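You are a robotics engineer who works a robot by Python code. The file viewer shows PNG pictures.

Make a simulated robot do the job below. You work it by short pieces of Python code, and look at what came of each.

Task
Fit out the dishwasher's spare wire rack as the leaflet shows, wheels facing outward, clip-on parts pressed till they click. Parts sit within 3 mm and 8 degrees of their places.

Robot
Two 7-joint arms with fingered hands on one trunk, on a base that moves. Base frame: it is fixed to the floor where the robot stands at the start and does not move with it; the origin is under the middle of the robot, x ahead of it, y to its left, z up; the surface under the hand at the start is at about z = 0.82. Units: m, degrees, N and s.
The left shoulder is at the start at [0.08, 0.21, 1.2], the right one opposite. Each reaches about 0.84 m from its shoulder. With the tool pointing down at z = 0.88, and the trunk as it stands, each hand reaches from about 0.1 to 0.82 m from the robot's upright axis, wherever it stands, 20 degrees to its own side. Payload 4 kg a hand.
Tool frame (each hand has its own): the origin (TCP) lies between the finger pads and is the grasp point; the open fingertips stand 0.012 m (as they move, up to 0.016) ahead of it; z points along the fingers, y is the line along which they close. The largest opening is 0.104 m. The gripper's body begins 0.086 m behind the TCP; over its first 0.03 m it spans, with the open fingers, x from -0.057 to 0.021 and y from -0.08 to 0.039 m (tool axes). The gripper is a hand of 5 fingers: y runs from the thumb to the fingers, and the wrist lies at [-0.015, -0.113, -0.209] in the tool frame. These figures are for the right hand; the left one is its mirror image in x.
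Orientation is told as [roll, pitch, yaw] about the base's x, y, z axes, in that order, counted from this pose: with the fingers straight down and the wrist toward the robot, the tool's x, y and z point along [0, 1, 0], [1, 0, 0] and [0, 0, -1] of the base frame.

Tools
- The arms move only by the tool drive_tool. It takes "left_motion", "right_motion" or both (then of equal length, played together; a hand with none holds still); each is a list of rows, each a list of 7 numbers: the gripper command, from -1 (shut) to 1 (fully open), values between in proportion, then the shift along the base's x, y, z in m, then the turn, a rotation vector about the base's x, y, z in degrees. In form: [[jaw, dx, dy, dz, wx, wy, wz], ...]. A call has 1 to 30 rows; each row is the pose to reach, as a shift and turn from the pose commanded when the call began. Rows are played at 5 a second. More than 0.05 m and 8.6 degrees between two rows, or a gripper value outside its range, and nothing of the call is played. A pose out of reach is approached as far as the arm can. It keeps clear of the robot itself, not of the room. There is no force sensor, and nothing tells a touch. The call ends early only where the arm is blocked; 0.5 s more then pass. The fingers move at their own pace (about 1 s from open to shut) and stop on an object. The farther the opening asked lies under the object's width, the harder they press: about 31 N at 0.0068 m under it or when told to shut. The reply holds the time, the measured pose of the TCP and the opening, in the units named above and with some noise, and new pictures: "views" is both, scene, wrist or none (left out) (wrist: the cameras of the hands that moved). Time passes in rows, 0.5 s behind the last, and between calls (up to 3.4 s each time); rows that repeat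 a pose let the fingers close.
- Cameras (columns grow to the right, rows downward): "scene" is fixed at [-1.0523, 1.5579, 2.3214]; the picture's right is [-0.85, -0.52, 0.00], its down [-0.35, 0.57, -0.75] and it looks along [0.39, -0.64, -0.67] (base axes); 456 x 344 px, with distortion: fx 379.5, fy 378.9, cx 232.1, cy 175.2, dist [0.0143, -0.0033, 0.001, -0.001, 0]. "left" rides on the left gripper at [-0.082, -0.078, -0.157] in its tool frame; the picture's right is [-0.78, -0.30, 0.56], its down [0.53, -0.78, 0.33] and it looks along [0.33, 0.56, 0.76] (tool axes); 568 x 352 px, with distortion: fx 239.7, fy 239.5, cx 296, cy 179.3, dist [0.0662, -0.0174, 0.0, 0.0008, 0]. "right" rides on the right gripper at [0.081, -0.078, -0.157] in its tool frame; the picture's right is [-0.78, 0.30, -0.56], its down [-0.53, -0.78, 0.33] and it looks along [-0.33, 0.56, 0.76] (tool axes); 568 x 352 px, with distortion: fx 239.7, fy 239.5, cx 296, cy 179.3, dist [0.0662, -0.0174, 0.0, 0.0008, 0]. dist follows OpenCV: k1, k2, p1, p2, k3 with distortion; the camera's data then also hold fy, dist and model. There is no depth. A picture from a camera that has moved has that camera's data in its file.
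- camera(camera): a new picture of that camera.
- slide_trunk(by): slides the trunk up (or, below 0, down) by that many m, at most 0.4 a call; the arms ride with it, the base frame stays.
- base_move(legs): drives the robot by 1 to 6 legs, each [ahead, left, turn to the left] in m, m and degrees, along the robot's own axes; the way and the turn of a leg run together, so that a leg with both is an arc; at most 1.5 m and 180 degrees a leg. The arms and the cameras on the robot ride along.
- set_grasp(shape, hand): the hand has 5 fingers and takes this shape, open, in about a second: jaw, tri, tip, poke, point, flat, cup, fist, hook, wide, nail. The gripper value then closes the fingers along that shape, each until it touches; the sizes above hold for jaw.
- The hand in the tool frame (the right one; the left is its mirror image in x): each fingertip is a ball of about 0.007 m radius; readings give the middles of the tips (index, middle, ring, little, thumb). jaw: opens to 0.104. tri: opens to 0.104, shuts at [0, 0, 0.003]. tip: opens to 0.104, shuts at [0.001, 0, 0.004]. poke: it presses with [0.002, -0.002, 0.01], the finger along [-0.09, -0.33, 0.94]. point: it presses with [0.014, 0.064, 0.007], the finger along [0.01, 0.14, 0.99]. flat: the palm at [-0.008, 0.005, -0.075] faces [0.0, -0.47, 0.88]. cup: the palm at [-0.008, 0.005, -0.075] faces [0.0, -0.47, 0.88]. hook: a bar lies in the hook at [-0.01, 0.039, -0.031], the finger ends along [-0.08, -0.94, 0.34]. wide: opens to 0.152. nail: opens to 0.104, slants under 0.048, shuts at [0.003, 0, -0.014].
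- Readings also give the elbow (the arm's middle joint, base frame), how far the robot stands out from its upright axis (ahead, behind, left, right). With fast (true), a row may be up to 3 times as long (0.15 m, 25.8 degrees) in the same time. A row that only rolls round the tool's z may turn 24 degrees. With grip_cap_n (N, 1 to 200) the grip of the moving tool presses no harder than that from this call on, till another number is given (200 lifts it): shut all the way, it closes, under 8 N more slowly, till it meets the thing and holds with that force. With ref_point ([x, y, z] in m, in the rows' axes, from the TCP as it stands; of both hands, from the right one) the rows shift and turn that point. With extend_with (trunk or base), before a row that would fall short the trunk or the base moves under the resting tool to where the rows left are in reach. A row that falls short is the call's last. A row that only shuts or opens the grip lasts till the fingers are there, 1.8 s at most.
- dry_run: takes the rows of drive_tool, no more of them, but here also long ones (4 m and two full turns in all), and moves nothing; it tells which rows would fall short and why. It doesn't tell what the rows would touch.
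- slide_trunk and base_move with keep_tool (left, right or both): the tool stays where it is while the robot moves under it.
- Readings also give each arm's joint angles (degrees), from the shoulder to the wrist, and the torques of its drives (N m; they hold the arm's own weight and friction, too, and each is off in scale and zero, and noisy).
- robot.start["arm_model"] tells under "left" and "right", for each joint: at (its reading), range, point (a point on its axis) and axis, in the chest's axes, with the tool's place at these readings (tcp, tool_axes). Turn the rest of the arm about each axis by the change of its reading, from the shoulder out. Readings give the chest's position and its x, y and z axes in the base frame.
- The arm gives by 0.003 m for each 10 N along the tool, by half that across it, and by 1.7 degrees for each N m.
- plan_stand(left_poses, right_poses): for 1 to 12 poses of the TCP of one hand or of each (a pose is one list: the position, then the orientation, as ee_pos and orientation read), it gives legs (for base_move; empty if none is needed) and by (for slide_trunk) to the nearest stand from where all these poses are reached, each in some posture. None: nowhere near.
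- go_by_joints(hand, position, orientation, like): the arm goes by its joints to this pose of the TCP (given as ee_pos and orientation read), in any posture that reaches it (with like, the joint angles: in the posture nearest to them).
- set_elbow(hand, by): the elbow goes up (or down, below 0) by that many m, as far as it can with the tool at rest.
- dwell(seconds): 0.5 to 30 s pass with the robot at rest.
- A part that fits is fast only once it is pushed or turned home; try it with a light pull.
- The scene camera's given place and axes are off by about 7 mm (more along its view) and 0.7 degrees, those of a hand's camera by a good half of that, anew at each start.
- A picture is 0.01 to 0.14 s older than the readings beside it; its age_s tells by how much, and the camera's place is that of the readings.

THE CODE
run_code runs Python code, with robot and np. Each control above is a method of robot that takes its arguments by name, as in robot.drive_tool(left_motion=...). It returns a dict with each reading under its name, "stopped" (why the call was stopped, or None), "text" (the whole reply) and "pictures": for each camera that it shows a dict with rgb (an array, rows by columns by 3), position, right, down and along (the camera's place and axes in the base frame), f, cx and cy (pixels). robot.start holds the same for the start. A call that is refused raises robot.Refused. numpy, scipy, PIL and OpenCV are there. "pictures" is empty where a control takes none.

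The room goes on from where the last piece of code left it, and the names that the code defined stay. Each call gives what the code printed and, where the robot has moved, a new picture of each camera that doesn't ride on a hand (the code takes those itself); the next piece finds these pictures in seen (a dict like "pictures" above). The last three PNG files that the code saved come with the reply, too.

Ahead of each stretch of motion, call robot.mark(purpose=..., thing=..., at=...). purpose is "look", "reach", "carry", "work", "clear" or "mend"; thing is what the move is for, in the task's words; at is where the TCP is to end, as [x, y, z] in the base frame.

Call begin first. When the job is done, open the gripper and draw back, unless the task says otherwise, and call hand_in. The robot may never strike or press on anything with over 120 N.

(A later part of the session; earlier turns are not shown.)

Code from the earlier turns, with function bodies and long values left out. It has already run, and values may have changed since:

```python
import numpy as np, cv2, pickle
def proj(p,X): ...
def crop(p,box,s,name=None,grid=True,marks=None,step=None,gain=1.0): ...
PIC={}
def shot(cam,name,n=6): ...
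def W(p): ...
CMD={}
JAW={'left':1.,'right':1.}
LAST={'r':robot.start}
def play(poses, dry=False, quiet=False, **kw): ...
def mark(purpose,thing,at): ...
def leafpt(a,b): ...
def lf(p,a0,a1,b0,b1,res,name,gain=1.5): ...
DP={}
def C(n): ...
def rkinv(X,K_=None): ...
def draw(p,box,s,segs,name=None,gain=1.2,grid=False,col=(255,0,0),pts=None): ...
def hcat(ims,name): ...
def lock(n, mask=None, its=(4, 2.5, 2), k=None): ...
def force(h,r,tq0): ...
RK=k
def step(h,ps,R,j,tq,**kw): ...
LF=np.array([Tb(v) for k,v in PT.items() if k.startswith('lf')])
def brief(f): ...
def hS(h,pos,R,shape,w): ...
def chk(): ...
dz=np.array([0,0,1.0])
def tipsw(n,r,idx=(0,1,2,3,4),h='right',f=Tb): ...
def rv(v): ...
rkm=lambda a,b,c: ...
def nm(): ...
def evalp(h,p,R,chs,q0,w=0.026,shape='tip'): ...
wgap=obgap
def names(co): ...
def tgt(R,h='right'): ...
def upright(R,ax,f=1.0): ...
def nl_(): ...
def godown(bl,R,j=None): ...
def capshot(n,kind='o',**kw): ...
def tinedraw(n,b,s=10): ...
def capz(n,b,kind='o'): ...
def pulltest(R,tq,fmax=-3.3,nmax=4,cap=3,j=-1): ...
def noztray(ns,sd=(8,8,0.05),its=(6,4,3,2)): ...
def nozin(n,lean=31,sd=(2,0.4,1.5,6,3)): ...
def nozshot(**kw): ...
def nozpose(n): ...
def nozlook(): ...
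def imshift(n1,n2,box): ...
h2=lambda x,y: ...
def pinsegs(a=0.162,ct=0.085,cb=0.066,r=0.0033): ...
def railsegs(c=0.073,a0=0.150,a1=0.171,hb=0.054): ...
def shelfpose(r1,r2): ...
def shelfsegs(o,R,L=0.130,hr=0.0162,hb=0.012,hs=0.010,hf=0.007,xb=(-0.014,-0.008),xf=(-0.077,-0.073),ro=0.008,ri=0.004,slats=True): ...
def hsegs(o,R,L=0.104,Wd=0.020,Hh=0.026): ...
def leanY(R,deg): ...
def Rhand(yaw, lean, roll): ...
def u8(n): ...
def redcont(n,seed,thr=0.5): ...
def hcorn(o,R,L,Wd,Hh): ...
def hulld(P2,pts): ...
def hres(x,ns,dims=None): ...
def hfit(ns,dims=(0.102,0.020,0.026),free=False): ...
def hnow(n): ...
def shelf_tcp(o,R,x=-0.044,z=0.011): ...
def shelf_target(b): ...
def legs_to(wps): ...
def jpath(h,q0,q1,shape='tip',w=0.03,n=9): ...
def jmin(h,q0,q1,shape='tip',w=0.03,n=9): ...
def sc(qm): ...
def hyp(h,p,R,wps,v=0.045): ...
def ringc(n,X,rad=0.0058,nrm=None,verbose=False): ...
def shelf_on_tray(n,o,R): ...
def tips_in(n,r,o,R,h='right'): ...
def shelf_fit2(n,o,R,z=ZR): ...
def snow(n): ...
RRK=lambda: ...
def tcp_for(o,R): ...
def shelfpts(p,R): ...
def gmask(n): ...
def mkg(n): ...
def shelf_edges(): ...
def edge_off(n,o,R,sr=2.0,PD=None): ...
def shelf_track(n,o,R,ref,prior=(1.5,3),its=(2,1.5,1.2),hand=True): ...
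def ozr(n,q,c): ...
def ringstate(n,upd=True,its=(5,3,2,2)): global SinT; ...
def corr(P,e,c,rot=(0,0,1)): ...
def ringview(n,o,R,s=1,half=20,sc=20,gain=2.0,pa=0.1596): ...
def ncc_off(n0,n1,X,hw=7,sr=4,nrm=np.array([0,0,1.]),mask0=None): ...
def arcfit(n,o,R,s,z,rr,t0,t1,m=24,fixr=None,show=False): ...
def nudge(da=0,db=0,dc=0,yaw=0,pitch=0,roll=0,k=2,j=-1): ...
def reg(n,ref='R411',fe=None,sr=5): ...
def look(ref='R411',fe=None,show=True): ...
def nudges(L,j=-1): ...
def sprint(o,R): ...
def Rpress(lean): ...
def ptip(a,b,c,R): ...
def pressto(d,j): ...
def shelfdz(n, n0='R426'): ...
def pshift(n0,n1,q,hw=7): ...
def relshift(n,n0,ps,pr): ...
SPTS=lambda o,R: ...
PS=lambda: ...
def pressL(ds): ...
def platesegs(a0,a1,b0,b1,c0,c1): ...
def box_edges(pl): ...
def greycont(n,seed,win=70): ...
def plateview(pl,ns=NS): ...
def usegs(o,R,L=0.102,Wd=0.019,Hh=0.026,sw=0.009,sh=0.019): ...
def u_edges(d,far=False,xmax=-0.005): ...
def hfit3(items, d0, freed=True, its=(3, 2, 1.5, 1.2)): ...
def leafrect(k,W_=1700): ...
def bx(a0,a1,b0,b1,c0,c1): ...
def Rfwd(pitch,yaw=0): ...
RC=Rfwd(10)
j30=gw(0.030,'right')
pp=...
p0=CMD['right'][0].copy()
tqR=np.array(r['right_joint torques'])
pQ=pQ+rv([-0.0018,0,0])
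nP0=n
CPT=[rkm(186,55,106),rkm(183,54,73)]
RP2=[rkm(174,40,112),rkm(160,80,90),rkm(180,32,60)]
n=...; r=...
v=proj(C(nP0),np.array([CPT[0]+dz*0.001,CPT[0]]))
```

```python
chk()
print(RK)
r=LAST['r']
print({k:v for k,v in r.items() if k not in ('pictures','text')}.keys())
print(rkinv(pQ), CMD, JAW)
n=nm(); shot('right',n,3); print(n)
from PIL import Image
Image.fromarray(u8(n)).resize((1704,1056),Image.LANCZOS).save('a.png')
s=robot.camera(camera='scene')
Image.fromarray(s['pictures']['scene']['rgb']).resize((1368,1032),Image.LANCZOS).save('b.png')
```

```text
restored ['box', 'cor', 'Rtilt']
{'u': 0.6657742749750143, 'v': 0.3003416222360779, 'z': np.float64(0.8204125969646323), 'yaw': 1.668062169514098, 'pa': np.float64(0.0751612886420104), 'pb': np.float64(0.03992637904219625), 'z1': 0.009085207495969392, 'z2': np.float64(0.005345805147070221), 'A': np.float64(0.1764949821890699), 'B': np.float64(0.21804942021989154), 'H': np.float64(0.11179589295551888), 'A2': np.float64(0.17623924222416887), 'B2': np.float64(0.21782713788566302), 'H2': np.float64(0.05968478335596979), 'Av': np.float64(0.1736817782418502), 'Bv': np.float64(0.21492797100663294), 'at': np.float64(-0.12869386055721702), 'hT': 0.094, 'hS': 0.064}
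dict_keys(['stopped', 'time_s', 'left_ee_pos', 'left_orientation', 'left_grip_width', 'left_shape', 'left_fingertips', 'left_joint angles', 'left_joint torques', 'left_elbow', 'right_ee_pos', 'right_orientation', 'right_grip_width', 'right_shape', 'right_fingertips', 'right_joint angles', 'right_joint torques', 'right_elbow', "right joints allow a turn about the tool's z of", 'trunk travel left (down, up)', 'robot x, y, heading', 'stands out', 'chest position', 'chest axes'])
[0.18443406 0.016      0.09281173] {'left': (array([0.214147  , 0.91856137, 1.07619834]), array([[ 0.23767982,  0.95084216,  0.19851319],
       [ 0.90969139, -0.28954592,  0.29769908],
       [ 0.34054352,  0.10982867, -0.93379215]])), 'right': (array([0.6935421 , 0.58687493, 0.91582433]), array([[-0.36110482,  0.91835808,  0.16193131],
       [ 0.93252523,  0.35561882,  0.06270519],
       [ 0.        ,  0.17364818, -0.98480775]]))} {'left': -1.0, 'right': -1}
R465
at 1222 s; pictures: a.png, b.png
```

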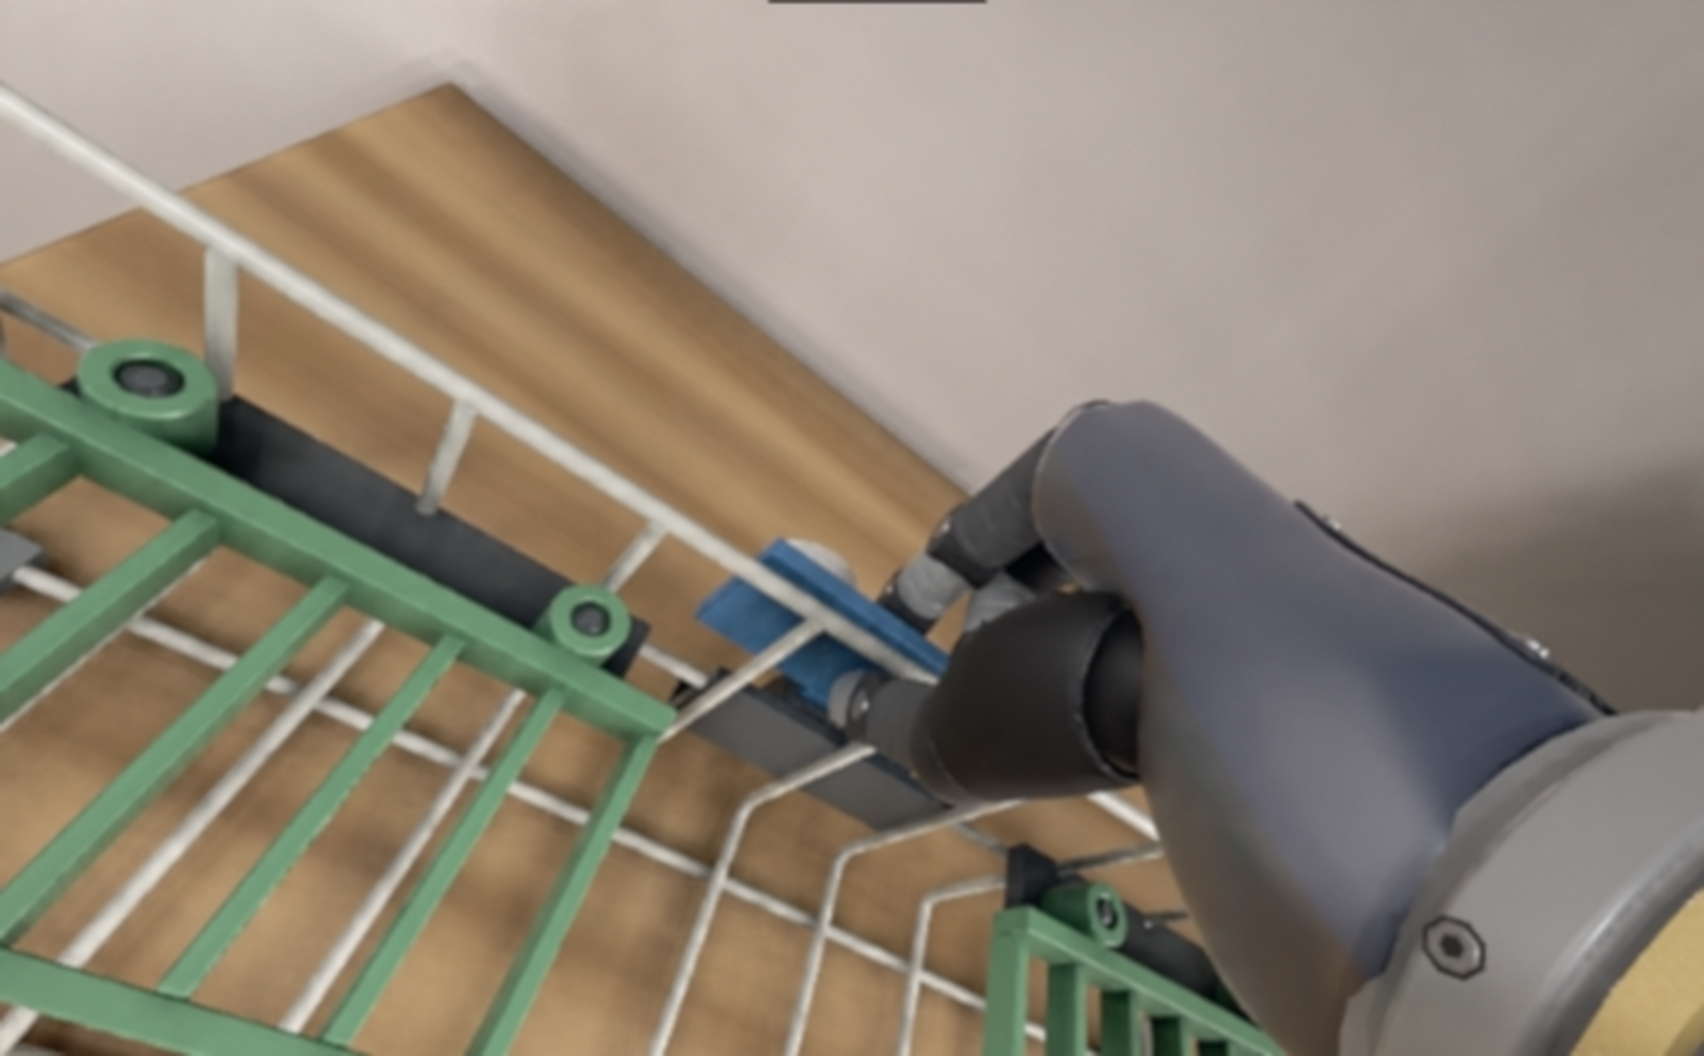

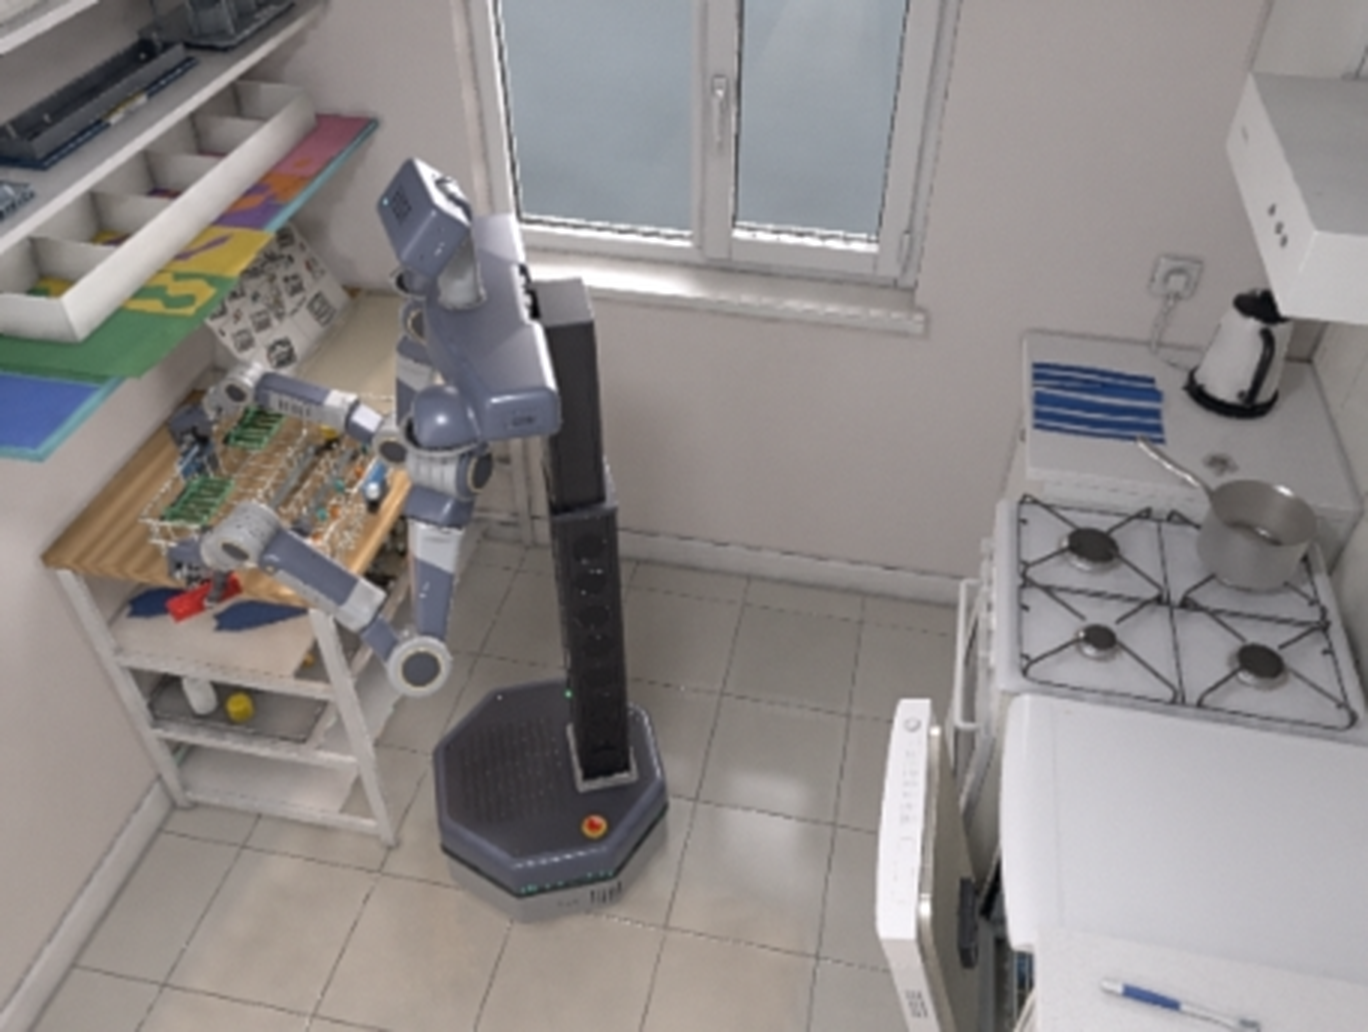

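```python
import inspect
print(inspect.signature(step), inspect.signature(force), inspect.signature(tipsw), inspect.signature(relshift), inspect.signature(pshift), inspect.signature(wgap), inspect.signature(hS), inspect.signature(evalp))
r=LAST['r']
print(r['right_grip_width'], np.round(rkinv(np.array(r['right_ee_pos']))*1000,1))
print(np.round(np.array(r['right_fingertips'])*1000,1))
n='R465'
DP[n]=DP[nP0].copy()
print(nP0, DP[n])
brief(step)
```

```text
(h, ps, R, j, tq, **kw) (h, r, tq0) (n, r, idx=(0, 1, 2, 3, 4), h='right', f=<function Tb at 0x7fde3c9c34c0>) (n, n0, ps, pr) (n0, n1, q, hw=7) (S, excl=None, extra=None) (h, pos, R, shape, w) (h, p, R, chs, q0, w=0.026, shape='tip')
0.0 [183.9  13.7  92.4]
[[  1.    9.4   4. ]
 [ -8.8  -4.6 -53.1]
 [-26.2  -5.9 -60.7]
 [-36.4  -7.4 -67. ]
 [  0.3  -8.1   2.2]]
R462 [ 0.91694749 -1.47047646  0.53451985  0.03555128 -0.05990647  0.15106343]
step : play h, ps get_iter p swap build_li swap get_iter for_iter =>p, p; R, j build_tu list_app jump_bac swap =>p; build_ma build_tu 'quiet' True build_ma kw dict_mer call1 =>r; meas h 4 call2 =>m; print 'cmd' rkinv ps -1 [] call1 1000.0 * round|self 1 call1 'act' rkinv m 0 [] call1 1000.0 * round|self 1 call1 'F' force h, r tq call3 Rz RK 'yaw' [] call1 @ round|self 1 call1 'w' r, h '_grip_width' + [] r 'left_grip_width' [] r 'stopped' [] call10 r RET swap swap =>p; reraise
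at 1222 s; pictures: none, as the robot has not moved
```

```python
for d in (0,0.0026,0.005,0.007,0.009,0.011):
    S=hS('right',pQ+dz*d,RC,'tip',0.004)
    print(d, wgap(S))
brief(wgap)
print(type(S), np.array(S).shape if not isinstance(S,tuple) else [np.array(x).shape for x in S])
```

```text
0 (np.float64(-1.5), 10, [186.0, 18.0, 90.0])
0.0026 (np.float64(-1.4), 10, [186.0, 18.0, 94.0])
0.005 (np.float64(-1.4), 10, [186.0, 18.0, 94.0])
0.007 (np.float64(-1.5), 10, [186.0, 18.0, 98.0])
0.009 (np.float64(-1.4), 10, [186.0, 18.0, 98.0])
0.011 (np.float64(-2.1), 1, [176.0, 18.0, 112.0])
obgap : np array|self S get_iter s swap build_li swap get_iter for_iter =>s; rkinv s None 3 binary_s call1 list_app jump_bac swap =>s; call1 =>P, extra; pop_jump OB jump_for np r_ OB extra build_tu [] =>O; excl pop_jump O np hypot|self O None None build_sl 0 build_tu [] excl 0 [] - O None None build_sl 1 build_tu [] excl 1 [] - call2 0.004 > [] =>O; np linalg norm|self P None None build_sl None build_tu [] O None None None build_sl None 3 build_sl build_tu [] - 2 ('axis',) call2 O None None None build_sl 3 build_tu [] - S None None build_sl 3 4 build_sl build_tu [] - =>D; np unravel_index|self D argmin|self call0 D shape call2 unpack_s =>i, j; round D, i j build_tu [] 1000 * 1 call2 int i call1 O, j None 3 build_sl build_tu [] 1000 * round|self 0 call1 tolist|self call0 build_tu RET swap swap =>s; reraise

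<class 'numpy.ndarray'> (63, 4)
at 1222 s; pictures: none, as the robot has not moved
```

```python
mark('work','wheel carrier (lift clear, press home again)',pQ+dz*0.008)
r=step('right',[pQ+dz*0.0055,pQ+dz*0.0085],RC,-1,tqR,grip_cap_n=4)
n=nm(); shot('right',n,3); print(n)
print(relshift(n,nP0,CPT,RP2))
from PIL import Image
A=Image.fromarray(u8(nP0)).crop((200,150,360,290)).resize((880,770),Image.LANCZOS)
B=Image.fromarray(u8(n)).crop((200,150,360,290)).resize((880,770),Image.LANCZOS)
im=Image.new('RGB',(1760,770)); im.paste(A,(0,0)); im.paste(B,(880,0)); im.save('a.png')
```

```text
cmd [184.4  16.  101.3] act [184.3  16.4 101. ] F [-0.6 -0.1 -2. ] w 0.0 0.0128 None
R466
   shelf [[-3.1, 4.9], [3.4, 3.5]] rack [[-4.9, 3.1], [-3.6, 3.1], [-3.9, 1.8]]
None
at 1223 s; pictures: scene, a.png
```

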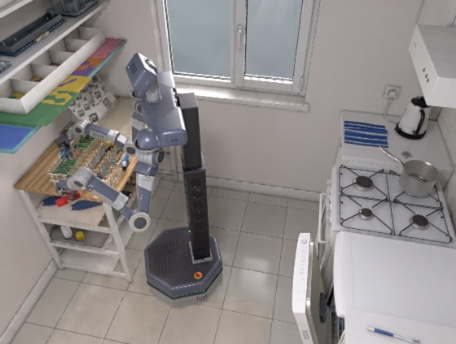

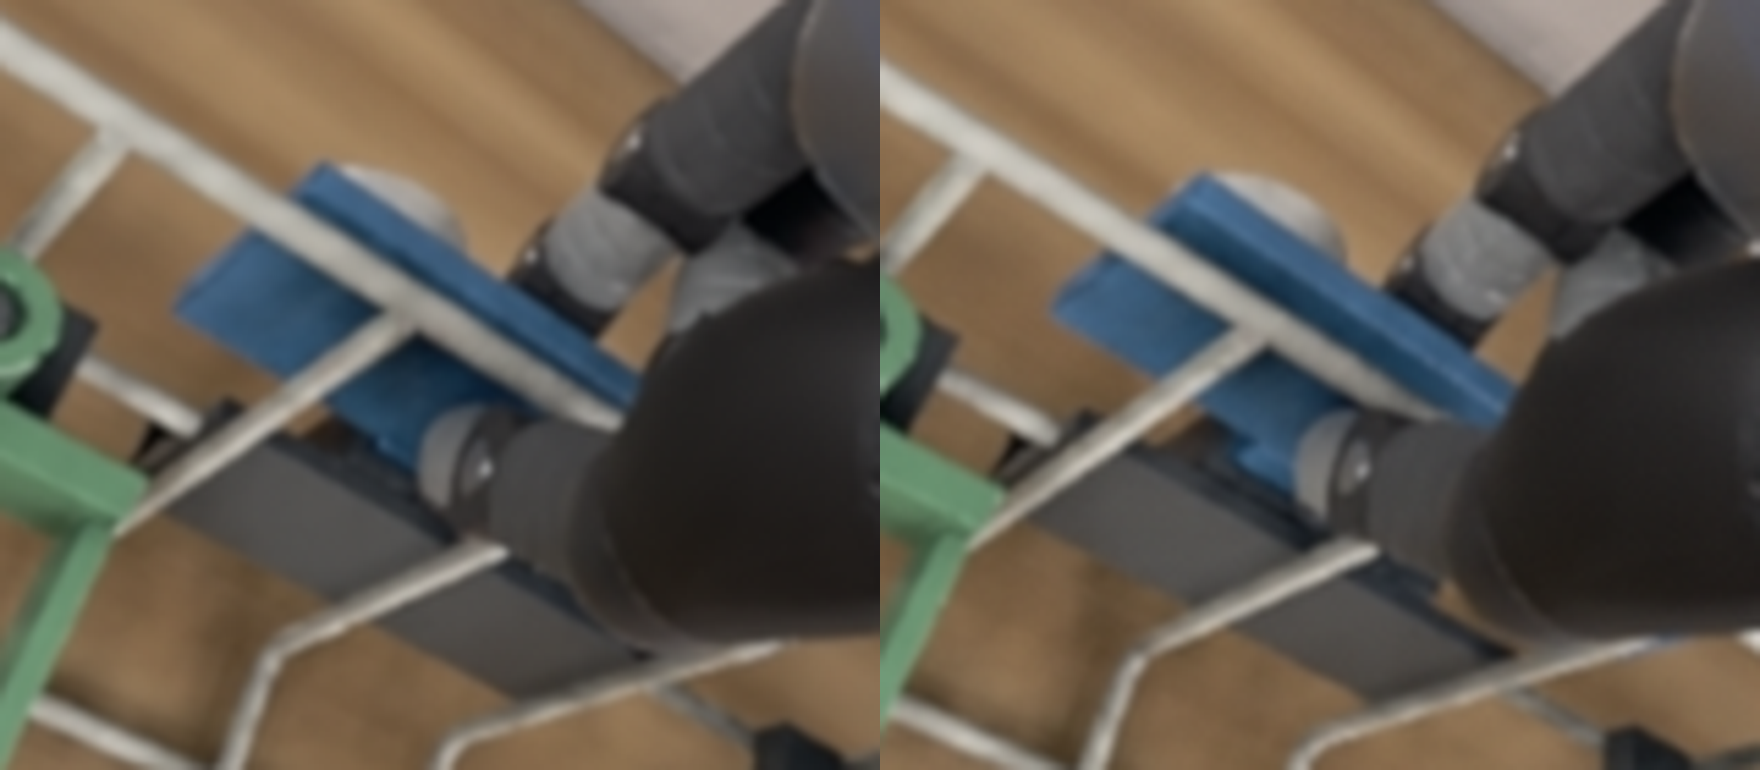

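```python
mark('work','wheel carrier (press home)',pQ-dz*0.012)
r=step('right',[pQ+dz*0.0085,pQ+dz*0.004,pQ,pQ-dz*0.003],RC,-1,tqR,grip_cap_n=24)
n=nm(); shot('right',n,3); print(n)
relshift(n,nP0,CPT,RP2)
r=step('right',[pQ-dz*0.0055,pQ-dz*0.008],RC,-1,tqR)
n2=nm(); shot('right',n2,3); print(n2)
relshift(n2,nP0,CPT,RP2)
def pair(n0,n1,box=(200,150,360,290),name='a.png'):
    A=Image.fromarray(u8(n0)).crop(box).resize((880,770),Image.LANCZOS)
    B=Image.fromarray(u8(n1)).crop(box).resize((880,770),Image.LANCZOS)
    im=Image.new('RGB',(1760,770)); im.paste(A,(0,0)); im.paste(B,(880,0)); im.save(name)
pair(n,n2)
```

```text
cmd [184.4  16.   89.8] act [183.6  15.3  93.3] F [-1.  -0.6  2.5] w 0.0 0.0128 None
R467
   shelf [[-1.8, -2.9], [0.5, -0.2]] rack [[1.1, -1.1], [1.2, -0.9], [0.9, -0.8]]
cmd [184.4  16.   84.8] act [183.5  16.2  90.5] F [-1.8 -0.8  8.3] w 0.0 0.0128 None
R468
   shelf [[-1.6, -2.8], [1.0, -0.4]] rack [[1.7, -0.9], [1.4, -0.7], [1.2, -0.3]]
at 1224 s; pictures: scene, a.png
```

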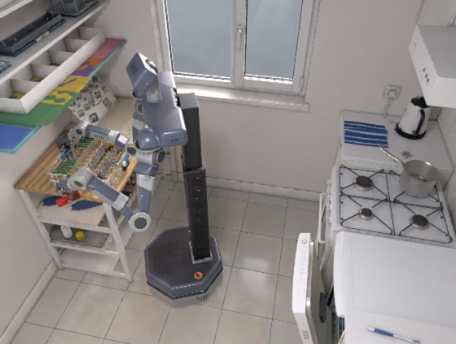

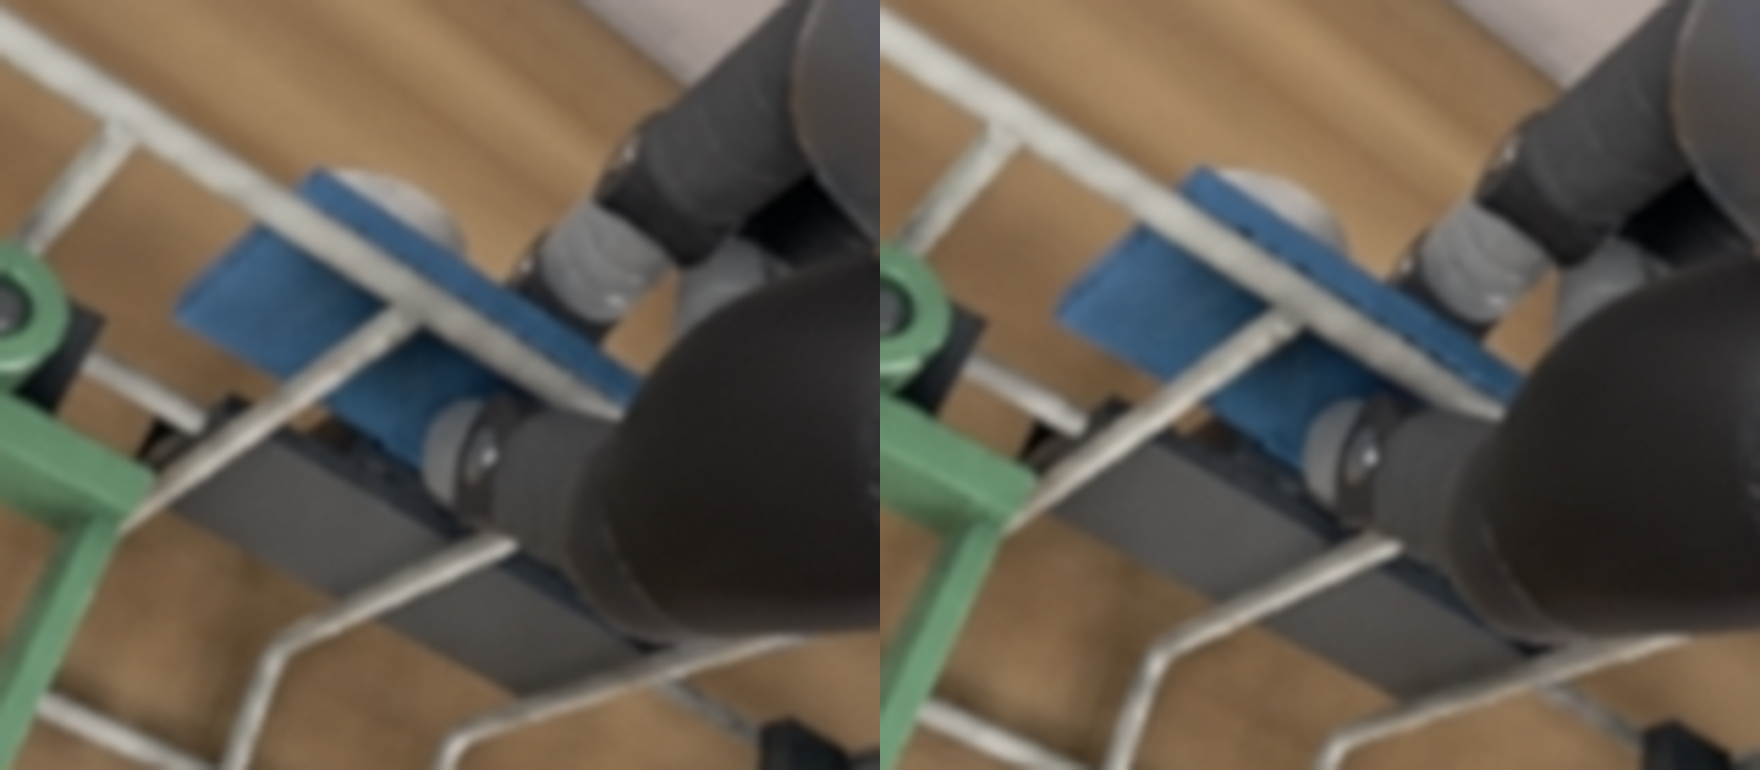

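```python
r=step('right',[pQ-dz*0.011,pQ-dz*0.014],RC,-1,tqR)
n=nm(); shot('right',n,3); print(n)
relshift(n,'R468',CPT,RP2)
F=force('right',r,tqR)
if F[2]<19:
    r=step('right',[pQ-dz*0.016,pQ-dz*0.018],RC,-1,tqR)
n2=nm(); shot('right',n2,3); print(n2)
relshift(n2,'R468',CPT,RP2)
pair(n,n2)
```

```text
cmd [184.4  16.   78.8] act [183.7  15.6  90.2] F [-1.7 -1.6 13. ] w 0.0 0.0127 None
R469
   shelf [[0.9, -0.5], [-0.1, 0.8]] rack [[1.1, -0.3], [0.9, -0.4], [0.7, 0.0]]
cmd [184.4  16.   74.8] act [184.5  15.8  90.7] F [-5.5 -1.  19.1] w 0.0 0.0127 None
R470
   shelf [[1.1, -0.8], [-0.1, 0.6]] rack [[1.3, -0.5], [1.0, -0.5], [0.7, 0.1]]
at 1226 s; pictures: scene, a.png
```

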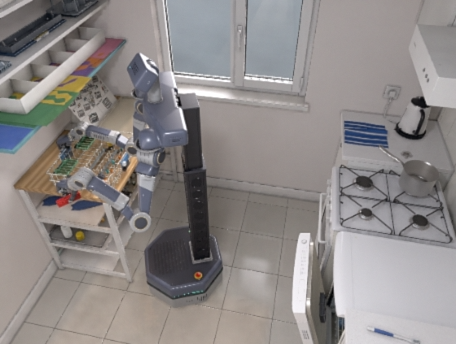

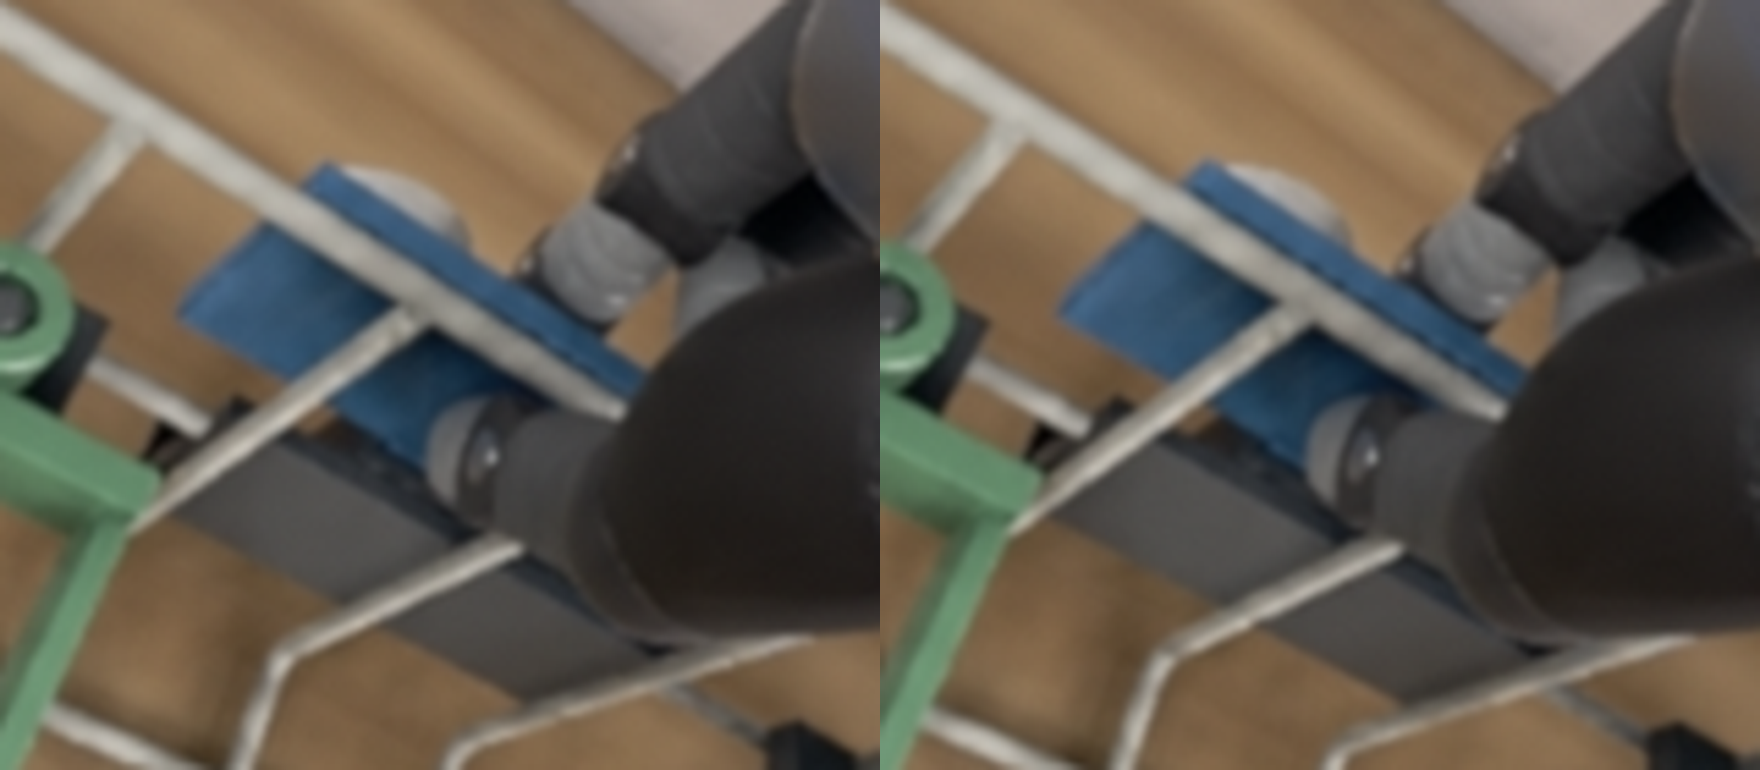

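```python
r=step('right',[pQ-dz*0.021,pQ-dz*0.0235],RC,-1,tqR)
n=nm(); shot('right',n,3); print(n)
relshift(n,'R470',CPT,RP2)
r=step('right',[pQ-dz*0.016,pQ-dz*0.009,pQ-dz*0.005],RC,-1,tqR)
n2=nm(); shot('right',n2,3); print(n2)
relshift(n2,'R470',CPT,RP2)
pair(n,n2)
```

```text
cmd [184.4  16.   69.3] act [183.7  16.   90.5] F [-4.5 -0.9 22.7] w 0.0 0.0127 None
R471
   shelf [[1.3, -0.1], [0.1, -0.1]] rack [[0.6, -0.6], [0.4, -0.5], [0.3, -0.1]]
cmd [184.4  16.   87.8] act [183.7  14.7  91.9] F [-1.7  0.2  4.2] w 0.0 0.0127 None
R472
   shelf [[-1.6, 0.2], [-0.1, -0.6]] rack [[-1.2, 0.6], [-1.1, 0.3], [-0.7, -0.2]]
at 1227 s; pictures: scene, a.png
```

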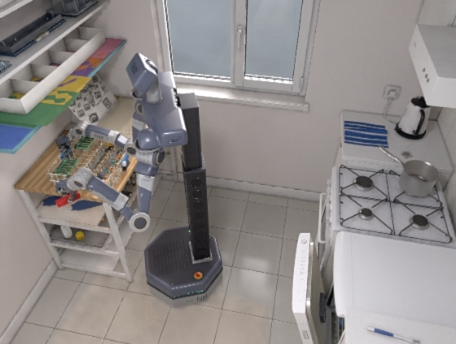

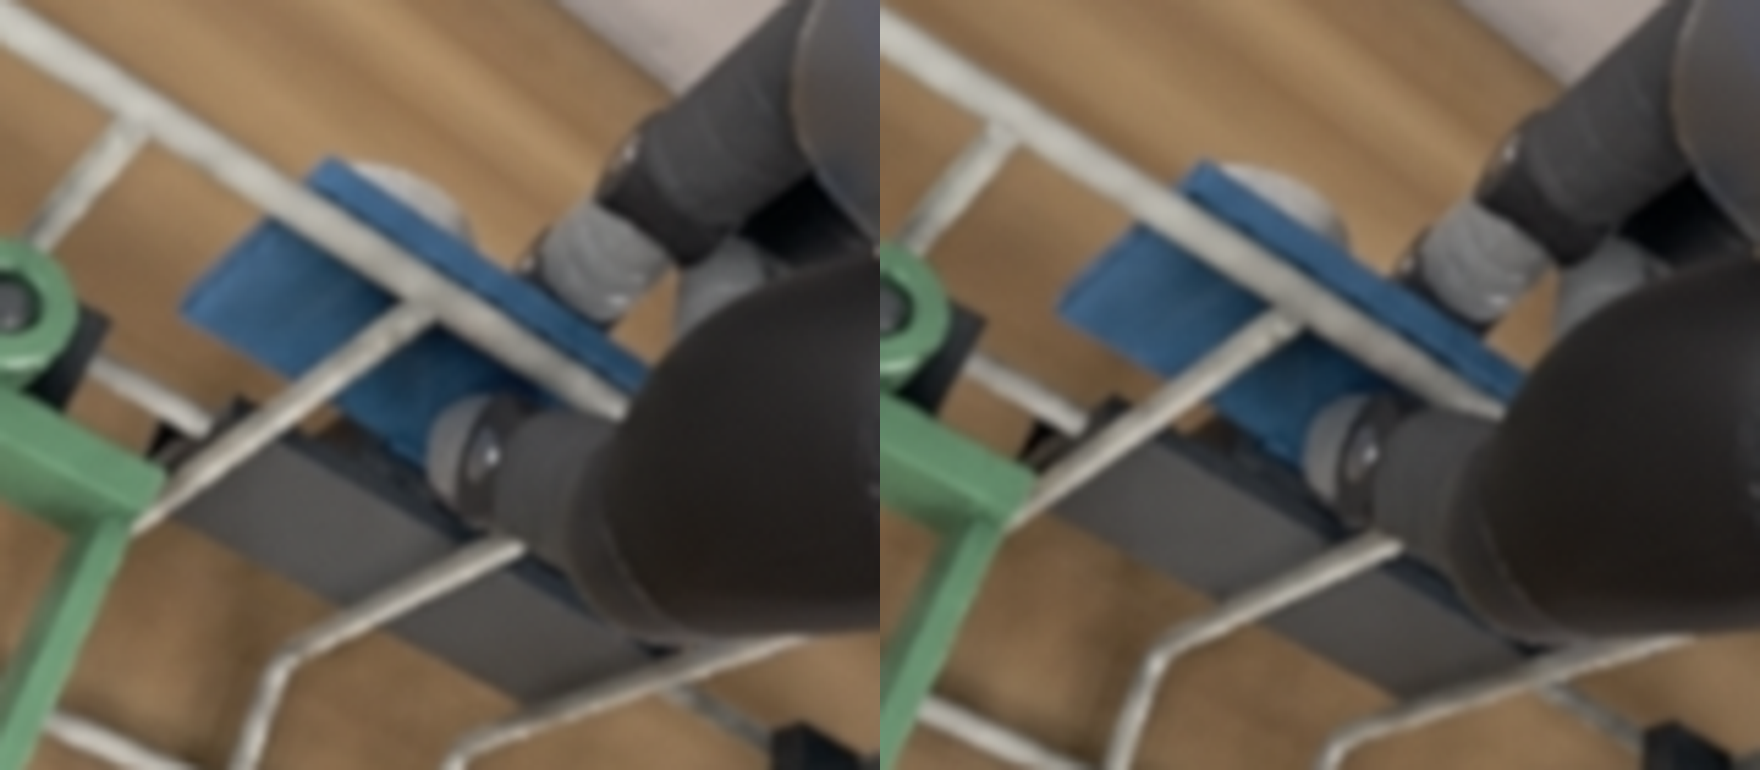

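```python
mark('work','wheel carrier (light pull)',pQ+dz*0.003)
r=step('right',[pQ-dz*0.003,pQ-dz*0.003],RC,-1,tqR,grip_cap_n=4)
nA=nm(); shot('right',nA,3); print(nA)
relshift(nA,'R472',CPT,RP2)
for d in (0.0,0.002,0.004):
    r=step('right',[pQ+dz*d],RC,-1,tqR)
    n=nm(); shot('right',n,3); print(n)
    relshift(n,nA,CPT,RP2)
    if force('right',r,tqR)[2]<-3.5: break
pair(nA,n)
```

```text
cmd [184.4  16.   89.8] act [183.7  14.6  92. ] F [-1.5  0.5  2.8] w 0.0 0.0127 None
R473
   shelf [[-0.1, -0.1], [-0.1, 0.2]] rack [[-0.2, -0.1], [-0.2, -0.1], [-0.1, -0.1]]
cmd [184.4  16.   92.8] act [183.4  15.1  90.3] F [-0.7  1.2  0.8] w 0.0 0.0127 None
R474
   shelf [[-0.4, 0.6], [-0.2, 0.2]] rack [[-0.9, 0.5], [-0.4, 0.5], [-0.6, 0.2]]
cmd [184.4  16.   94.8] act [183.9  14.5  94.1] F [ 1.4  0.1 -1.7] w 0.0 0.0127 None
R475
   shelf [[0.1, 2.1], [0.5, -0.2]] rack [[-1.6, 1.1], [-0.9, 1.2], [-1.2, 0.7]]
cmd [184.4  16.   96.8] act [184.3  15.4  93.4] F [-0.6 -0.1 -1.4] w 0.0 0.0127 None
R476
   shelf [[-0.1, 4.9], [1.9, -1.0]] rack [[-2.8, 3.4], [-1.5, 3.6], [-1.8, 2.3]]
at 1230 s; pictures: scene, a.png
```

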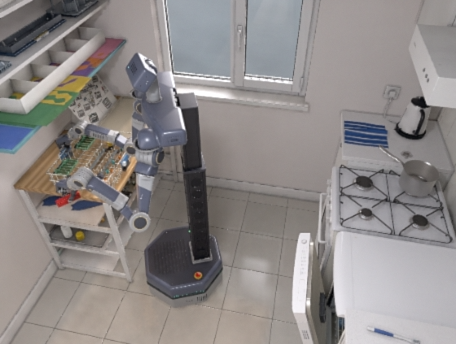

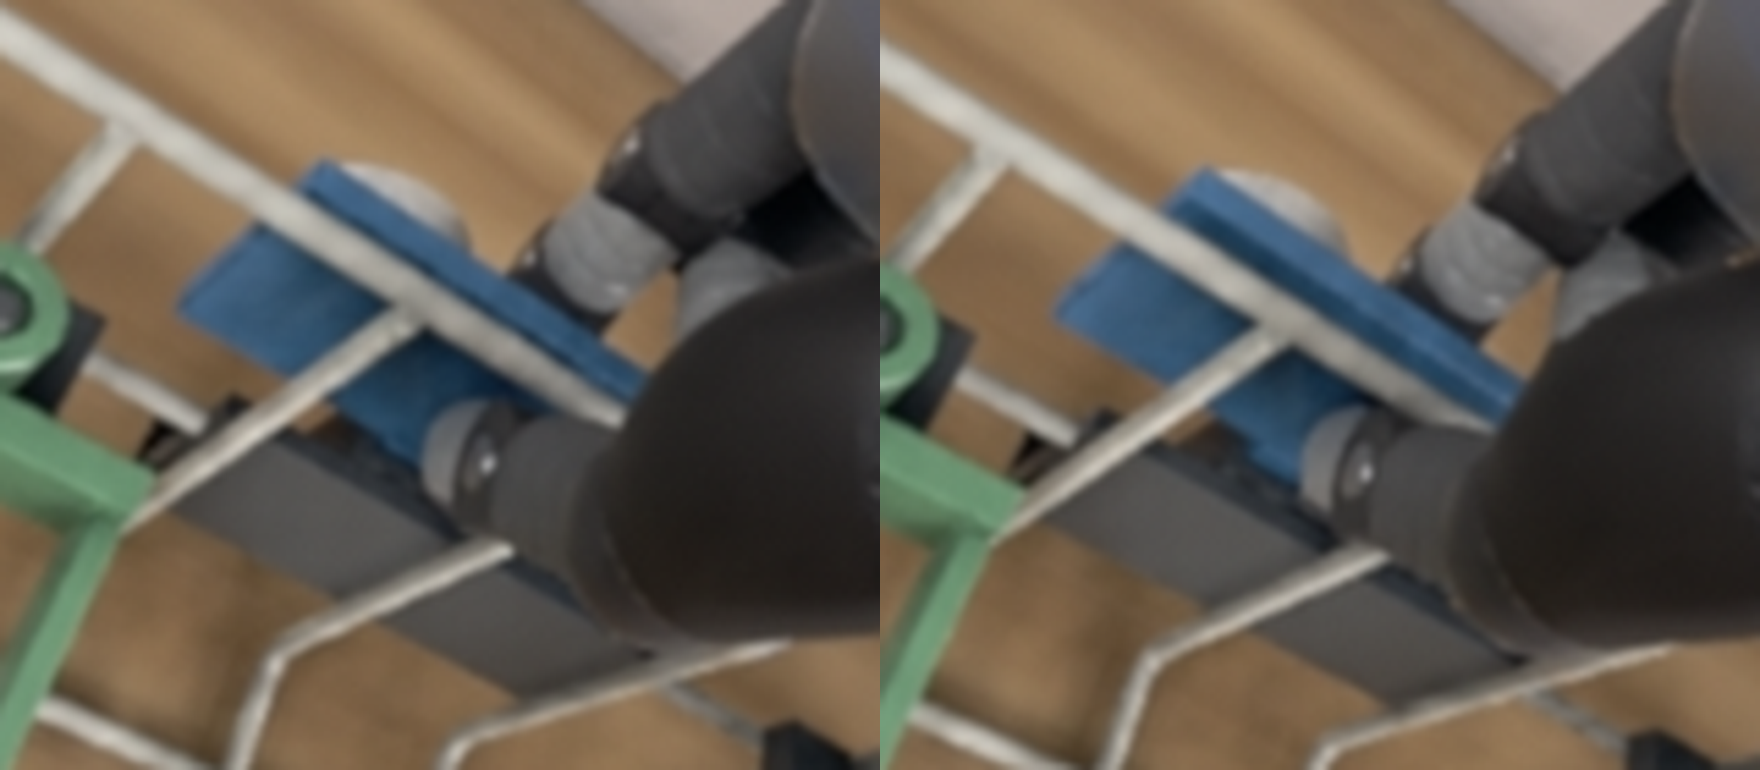

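```python
print(type(PIC), len(PIC))
ks=list(PIC.keys())
print(ks[:60])
p0=PIC[ks[5]]
print(type(p0), p0.keys() if isinstance(p0,dict) else None)
import os,glob
print(os.getcwd(), sorted(glob.glob('*.png'))[:80])
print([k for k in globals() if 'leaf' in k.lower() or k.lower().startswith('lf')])
```

```text
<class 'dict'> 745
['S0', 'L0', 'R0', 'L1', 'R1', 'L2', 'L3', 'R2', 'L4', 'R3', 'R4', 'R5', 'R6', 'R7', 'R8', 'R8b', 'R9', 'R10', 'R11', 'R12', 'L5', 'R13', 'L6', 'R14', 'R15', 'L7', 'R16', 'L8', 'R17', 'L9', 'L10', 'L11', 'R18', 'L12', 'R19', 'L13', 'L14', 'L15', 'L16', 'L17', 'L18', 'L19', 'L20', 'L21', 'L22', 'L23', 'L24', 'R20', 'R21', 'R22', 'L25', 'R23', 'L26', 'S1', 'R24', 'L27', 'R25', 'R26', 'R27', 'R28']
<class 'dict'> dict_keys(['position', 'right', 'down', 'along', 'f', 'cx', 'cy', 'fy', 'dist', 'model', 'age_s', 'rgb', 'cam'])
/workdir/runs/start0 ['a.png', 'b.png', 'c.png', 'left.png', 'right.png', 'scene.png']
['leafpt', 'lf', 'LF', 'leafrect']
at 1230 s; pictures: none, as the robot has not moved
```

```python
print(type(LF), LF if not hasattr(LF,'shape') else LF.shape)
print(type(lf))
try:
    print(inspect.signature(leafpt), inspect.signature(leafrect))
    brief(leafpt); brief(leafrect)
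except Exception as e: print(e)
```

```text
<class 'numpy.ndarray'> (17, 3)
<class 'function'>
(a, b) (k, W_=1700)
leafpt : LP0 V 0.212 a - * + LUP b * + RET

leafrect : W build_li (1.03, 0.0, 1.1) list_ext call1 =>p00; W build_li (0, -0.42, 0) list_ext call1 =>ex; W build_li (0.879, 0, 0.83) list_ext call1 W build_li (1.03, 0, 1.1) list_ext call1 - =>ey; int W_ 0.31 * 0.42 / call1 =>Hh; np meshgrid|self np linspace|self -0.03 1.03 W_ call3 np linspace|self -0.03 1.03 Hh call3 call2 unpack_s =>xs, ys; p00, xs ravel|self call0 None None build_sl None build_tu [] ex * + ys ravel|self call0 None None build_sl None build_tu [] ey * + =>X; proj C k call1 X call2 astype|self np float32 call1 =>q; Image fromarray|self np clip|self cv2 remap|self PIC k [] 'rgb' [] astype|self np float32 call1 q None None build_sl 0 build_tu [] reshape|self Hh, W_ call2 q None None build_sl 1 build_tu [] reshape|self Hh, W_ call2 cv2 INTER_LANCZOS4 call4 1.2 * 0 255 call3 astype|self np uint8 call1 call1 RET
at 1230 s; pictures: none, as the robot has not moved
```

```python
cs=np.array([W([1.03,0,1.1]),W([1.03,-0.42,1.1]),W([0.879,-0.42,0.83]),W([0.879,0,0.83])])
res_=[]
for k in PIC:
    try:
        c=C(k)
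        pos=np.array(PIC[k]['position']); al=np.array(PIC[k]['along'])
        if ((cs-pos)@al).min()<0.05: continue
        q=proj(c,cs)
        h_,w_=PIC[k]['rgb'].shape[:2]
        ins=((q[:,0]>-20)&(q[:,0]<w_+20)&(q[:,1]>-20)&(q[:,1]<h_+20)).sum()
        ar=0.5*abs(np.dot(q[:,0],np.roll(q[:,1],1))-np.dot(q[:,1],np.roll(q[:,0],1)))
        if ins>=2: res_.append((round(ar),k,int(ins),round(float(np.linalg.norm(cs.mean(0)-pos)),3)))
    except Exception as e: pass
res_.sort(reverse=True); print(res_[:20])
```

```text
[(2778358, 'L227', 2, 0.549), (2676917, 'L190', 2, 0.503), (2564449, 'L26', 2, 0.468), (2512111, 'R411', 2, 0.501), (2453372, 'R424', 2, 0.502), (2398633, 'R437', 2, 0.496), (2395344, 'R436', 2, 0.496), (2394698, 'R438', 2, 0.496), (2371031, 'R435', 2, 0.497), (2351256, 'R426', 2, 0.499), (2348286, 'R431', 2, 0.5), (2346911, 'R425', 2, 0.499), (2343496, 'R432', 2, 0.499), (2343409, 'R427', 2, 0.5), (2339462, 'R428', 2, 0.499), (2333695, 'R429', 2, 0.498), (2318276, 'R430', 2, 0.5), (2316077, 'R434', 2, 0.503), (2309842, 'R433', 2, 0.5), (2243064, 'R439', 2, 0.519)]
at 1230 s; pictures: none, as the robot has not moved
```

```python
res_=[]
gx,gy=np.meshgrid(np.linspace(0,1,5),np.linspace(0,1,5))
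gp=cs[0]+gx.ravel()[:,None]*(cs[1]-cs[0])+gy.ravel()[:,None]*(cs[3]-cs[0])
for k in PIC:
    try:
        P_=PIC[k]; pos=np.array(P_['position'])
        d=gp-pos; zc=d@np.array(P_['along'])
        if zc.min()<0.05: continue
        x=d@np.array(P_['right'])/zc*P_['f']+P_['cx']; y=d@np.array(P_['down'])/zc*P_['f']+P_['cy']
        h_,w_=P_['rgb'].shape[:2]
        ins=((x>0)&(x<w_)&(y>0)&(y<h_)).mean()
        if ins>0.5: res_.append((round(float(np.linalg.norm(cs.mean(0)-pos)),3),k,round(float(ins),2)))
    except Exception as e: pass
res_.sort(); print(res_[:20])
for k,f in zip([x[1] for x in res_[:3]],('a.png','b.png','c.png')):
    leafrect(k,1500).save(f)
```

```text
[(0.255, 'L3', 1.0), (0.34, 'L2', 0.56), (0.425, 'R312', 0.6), (0.426, 'R44', 0.8), (0.451, 'R142', 0.88), (0.468, 'L26', 0.64), (0.473, 'R23', 0.92), (0.475, 'L237', 0.6), (0.48, 'R440', 0.56), (0.499, 'L28', 0.56), (0.508, 'L25', 0.64), (0.509, 'L27', 0.64), (0.519, 'L186', 0.76), (0.527, 'R379', 0.52), (0.542, 'L218', 0.56), (0.547, 'L216', 0.56), (0.549, 'R143', 0.56), (0.549, 'R144', 0.56), (0.549, 'R145', 0.56), (0.549, 'R146', 0.56)]
at 1230 s; pictures: a.png, b.png, c.png
```

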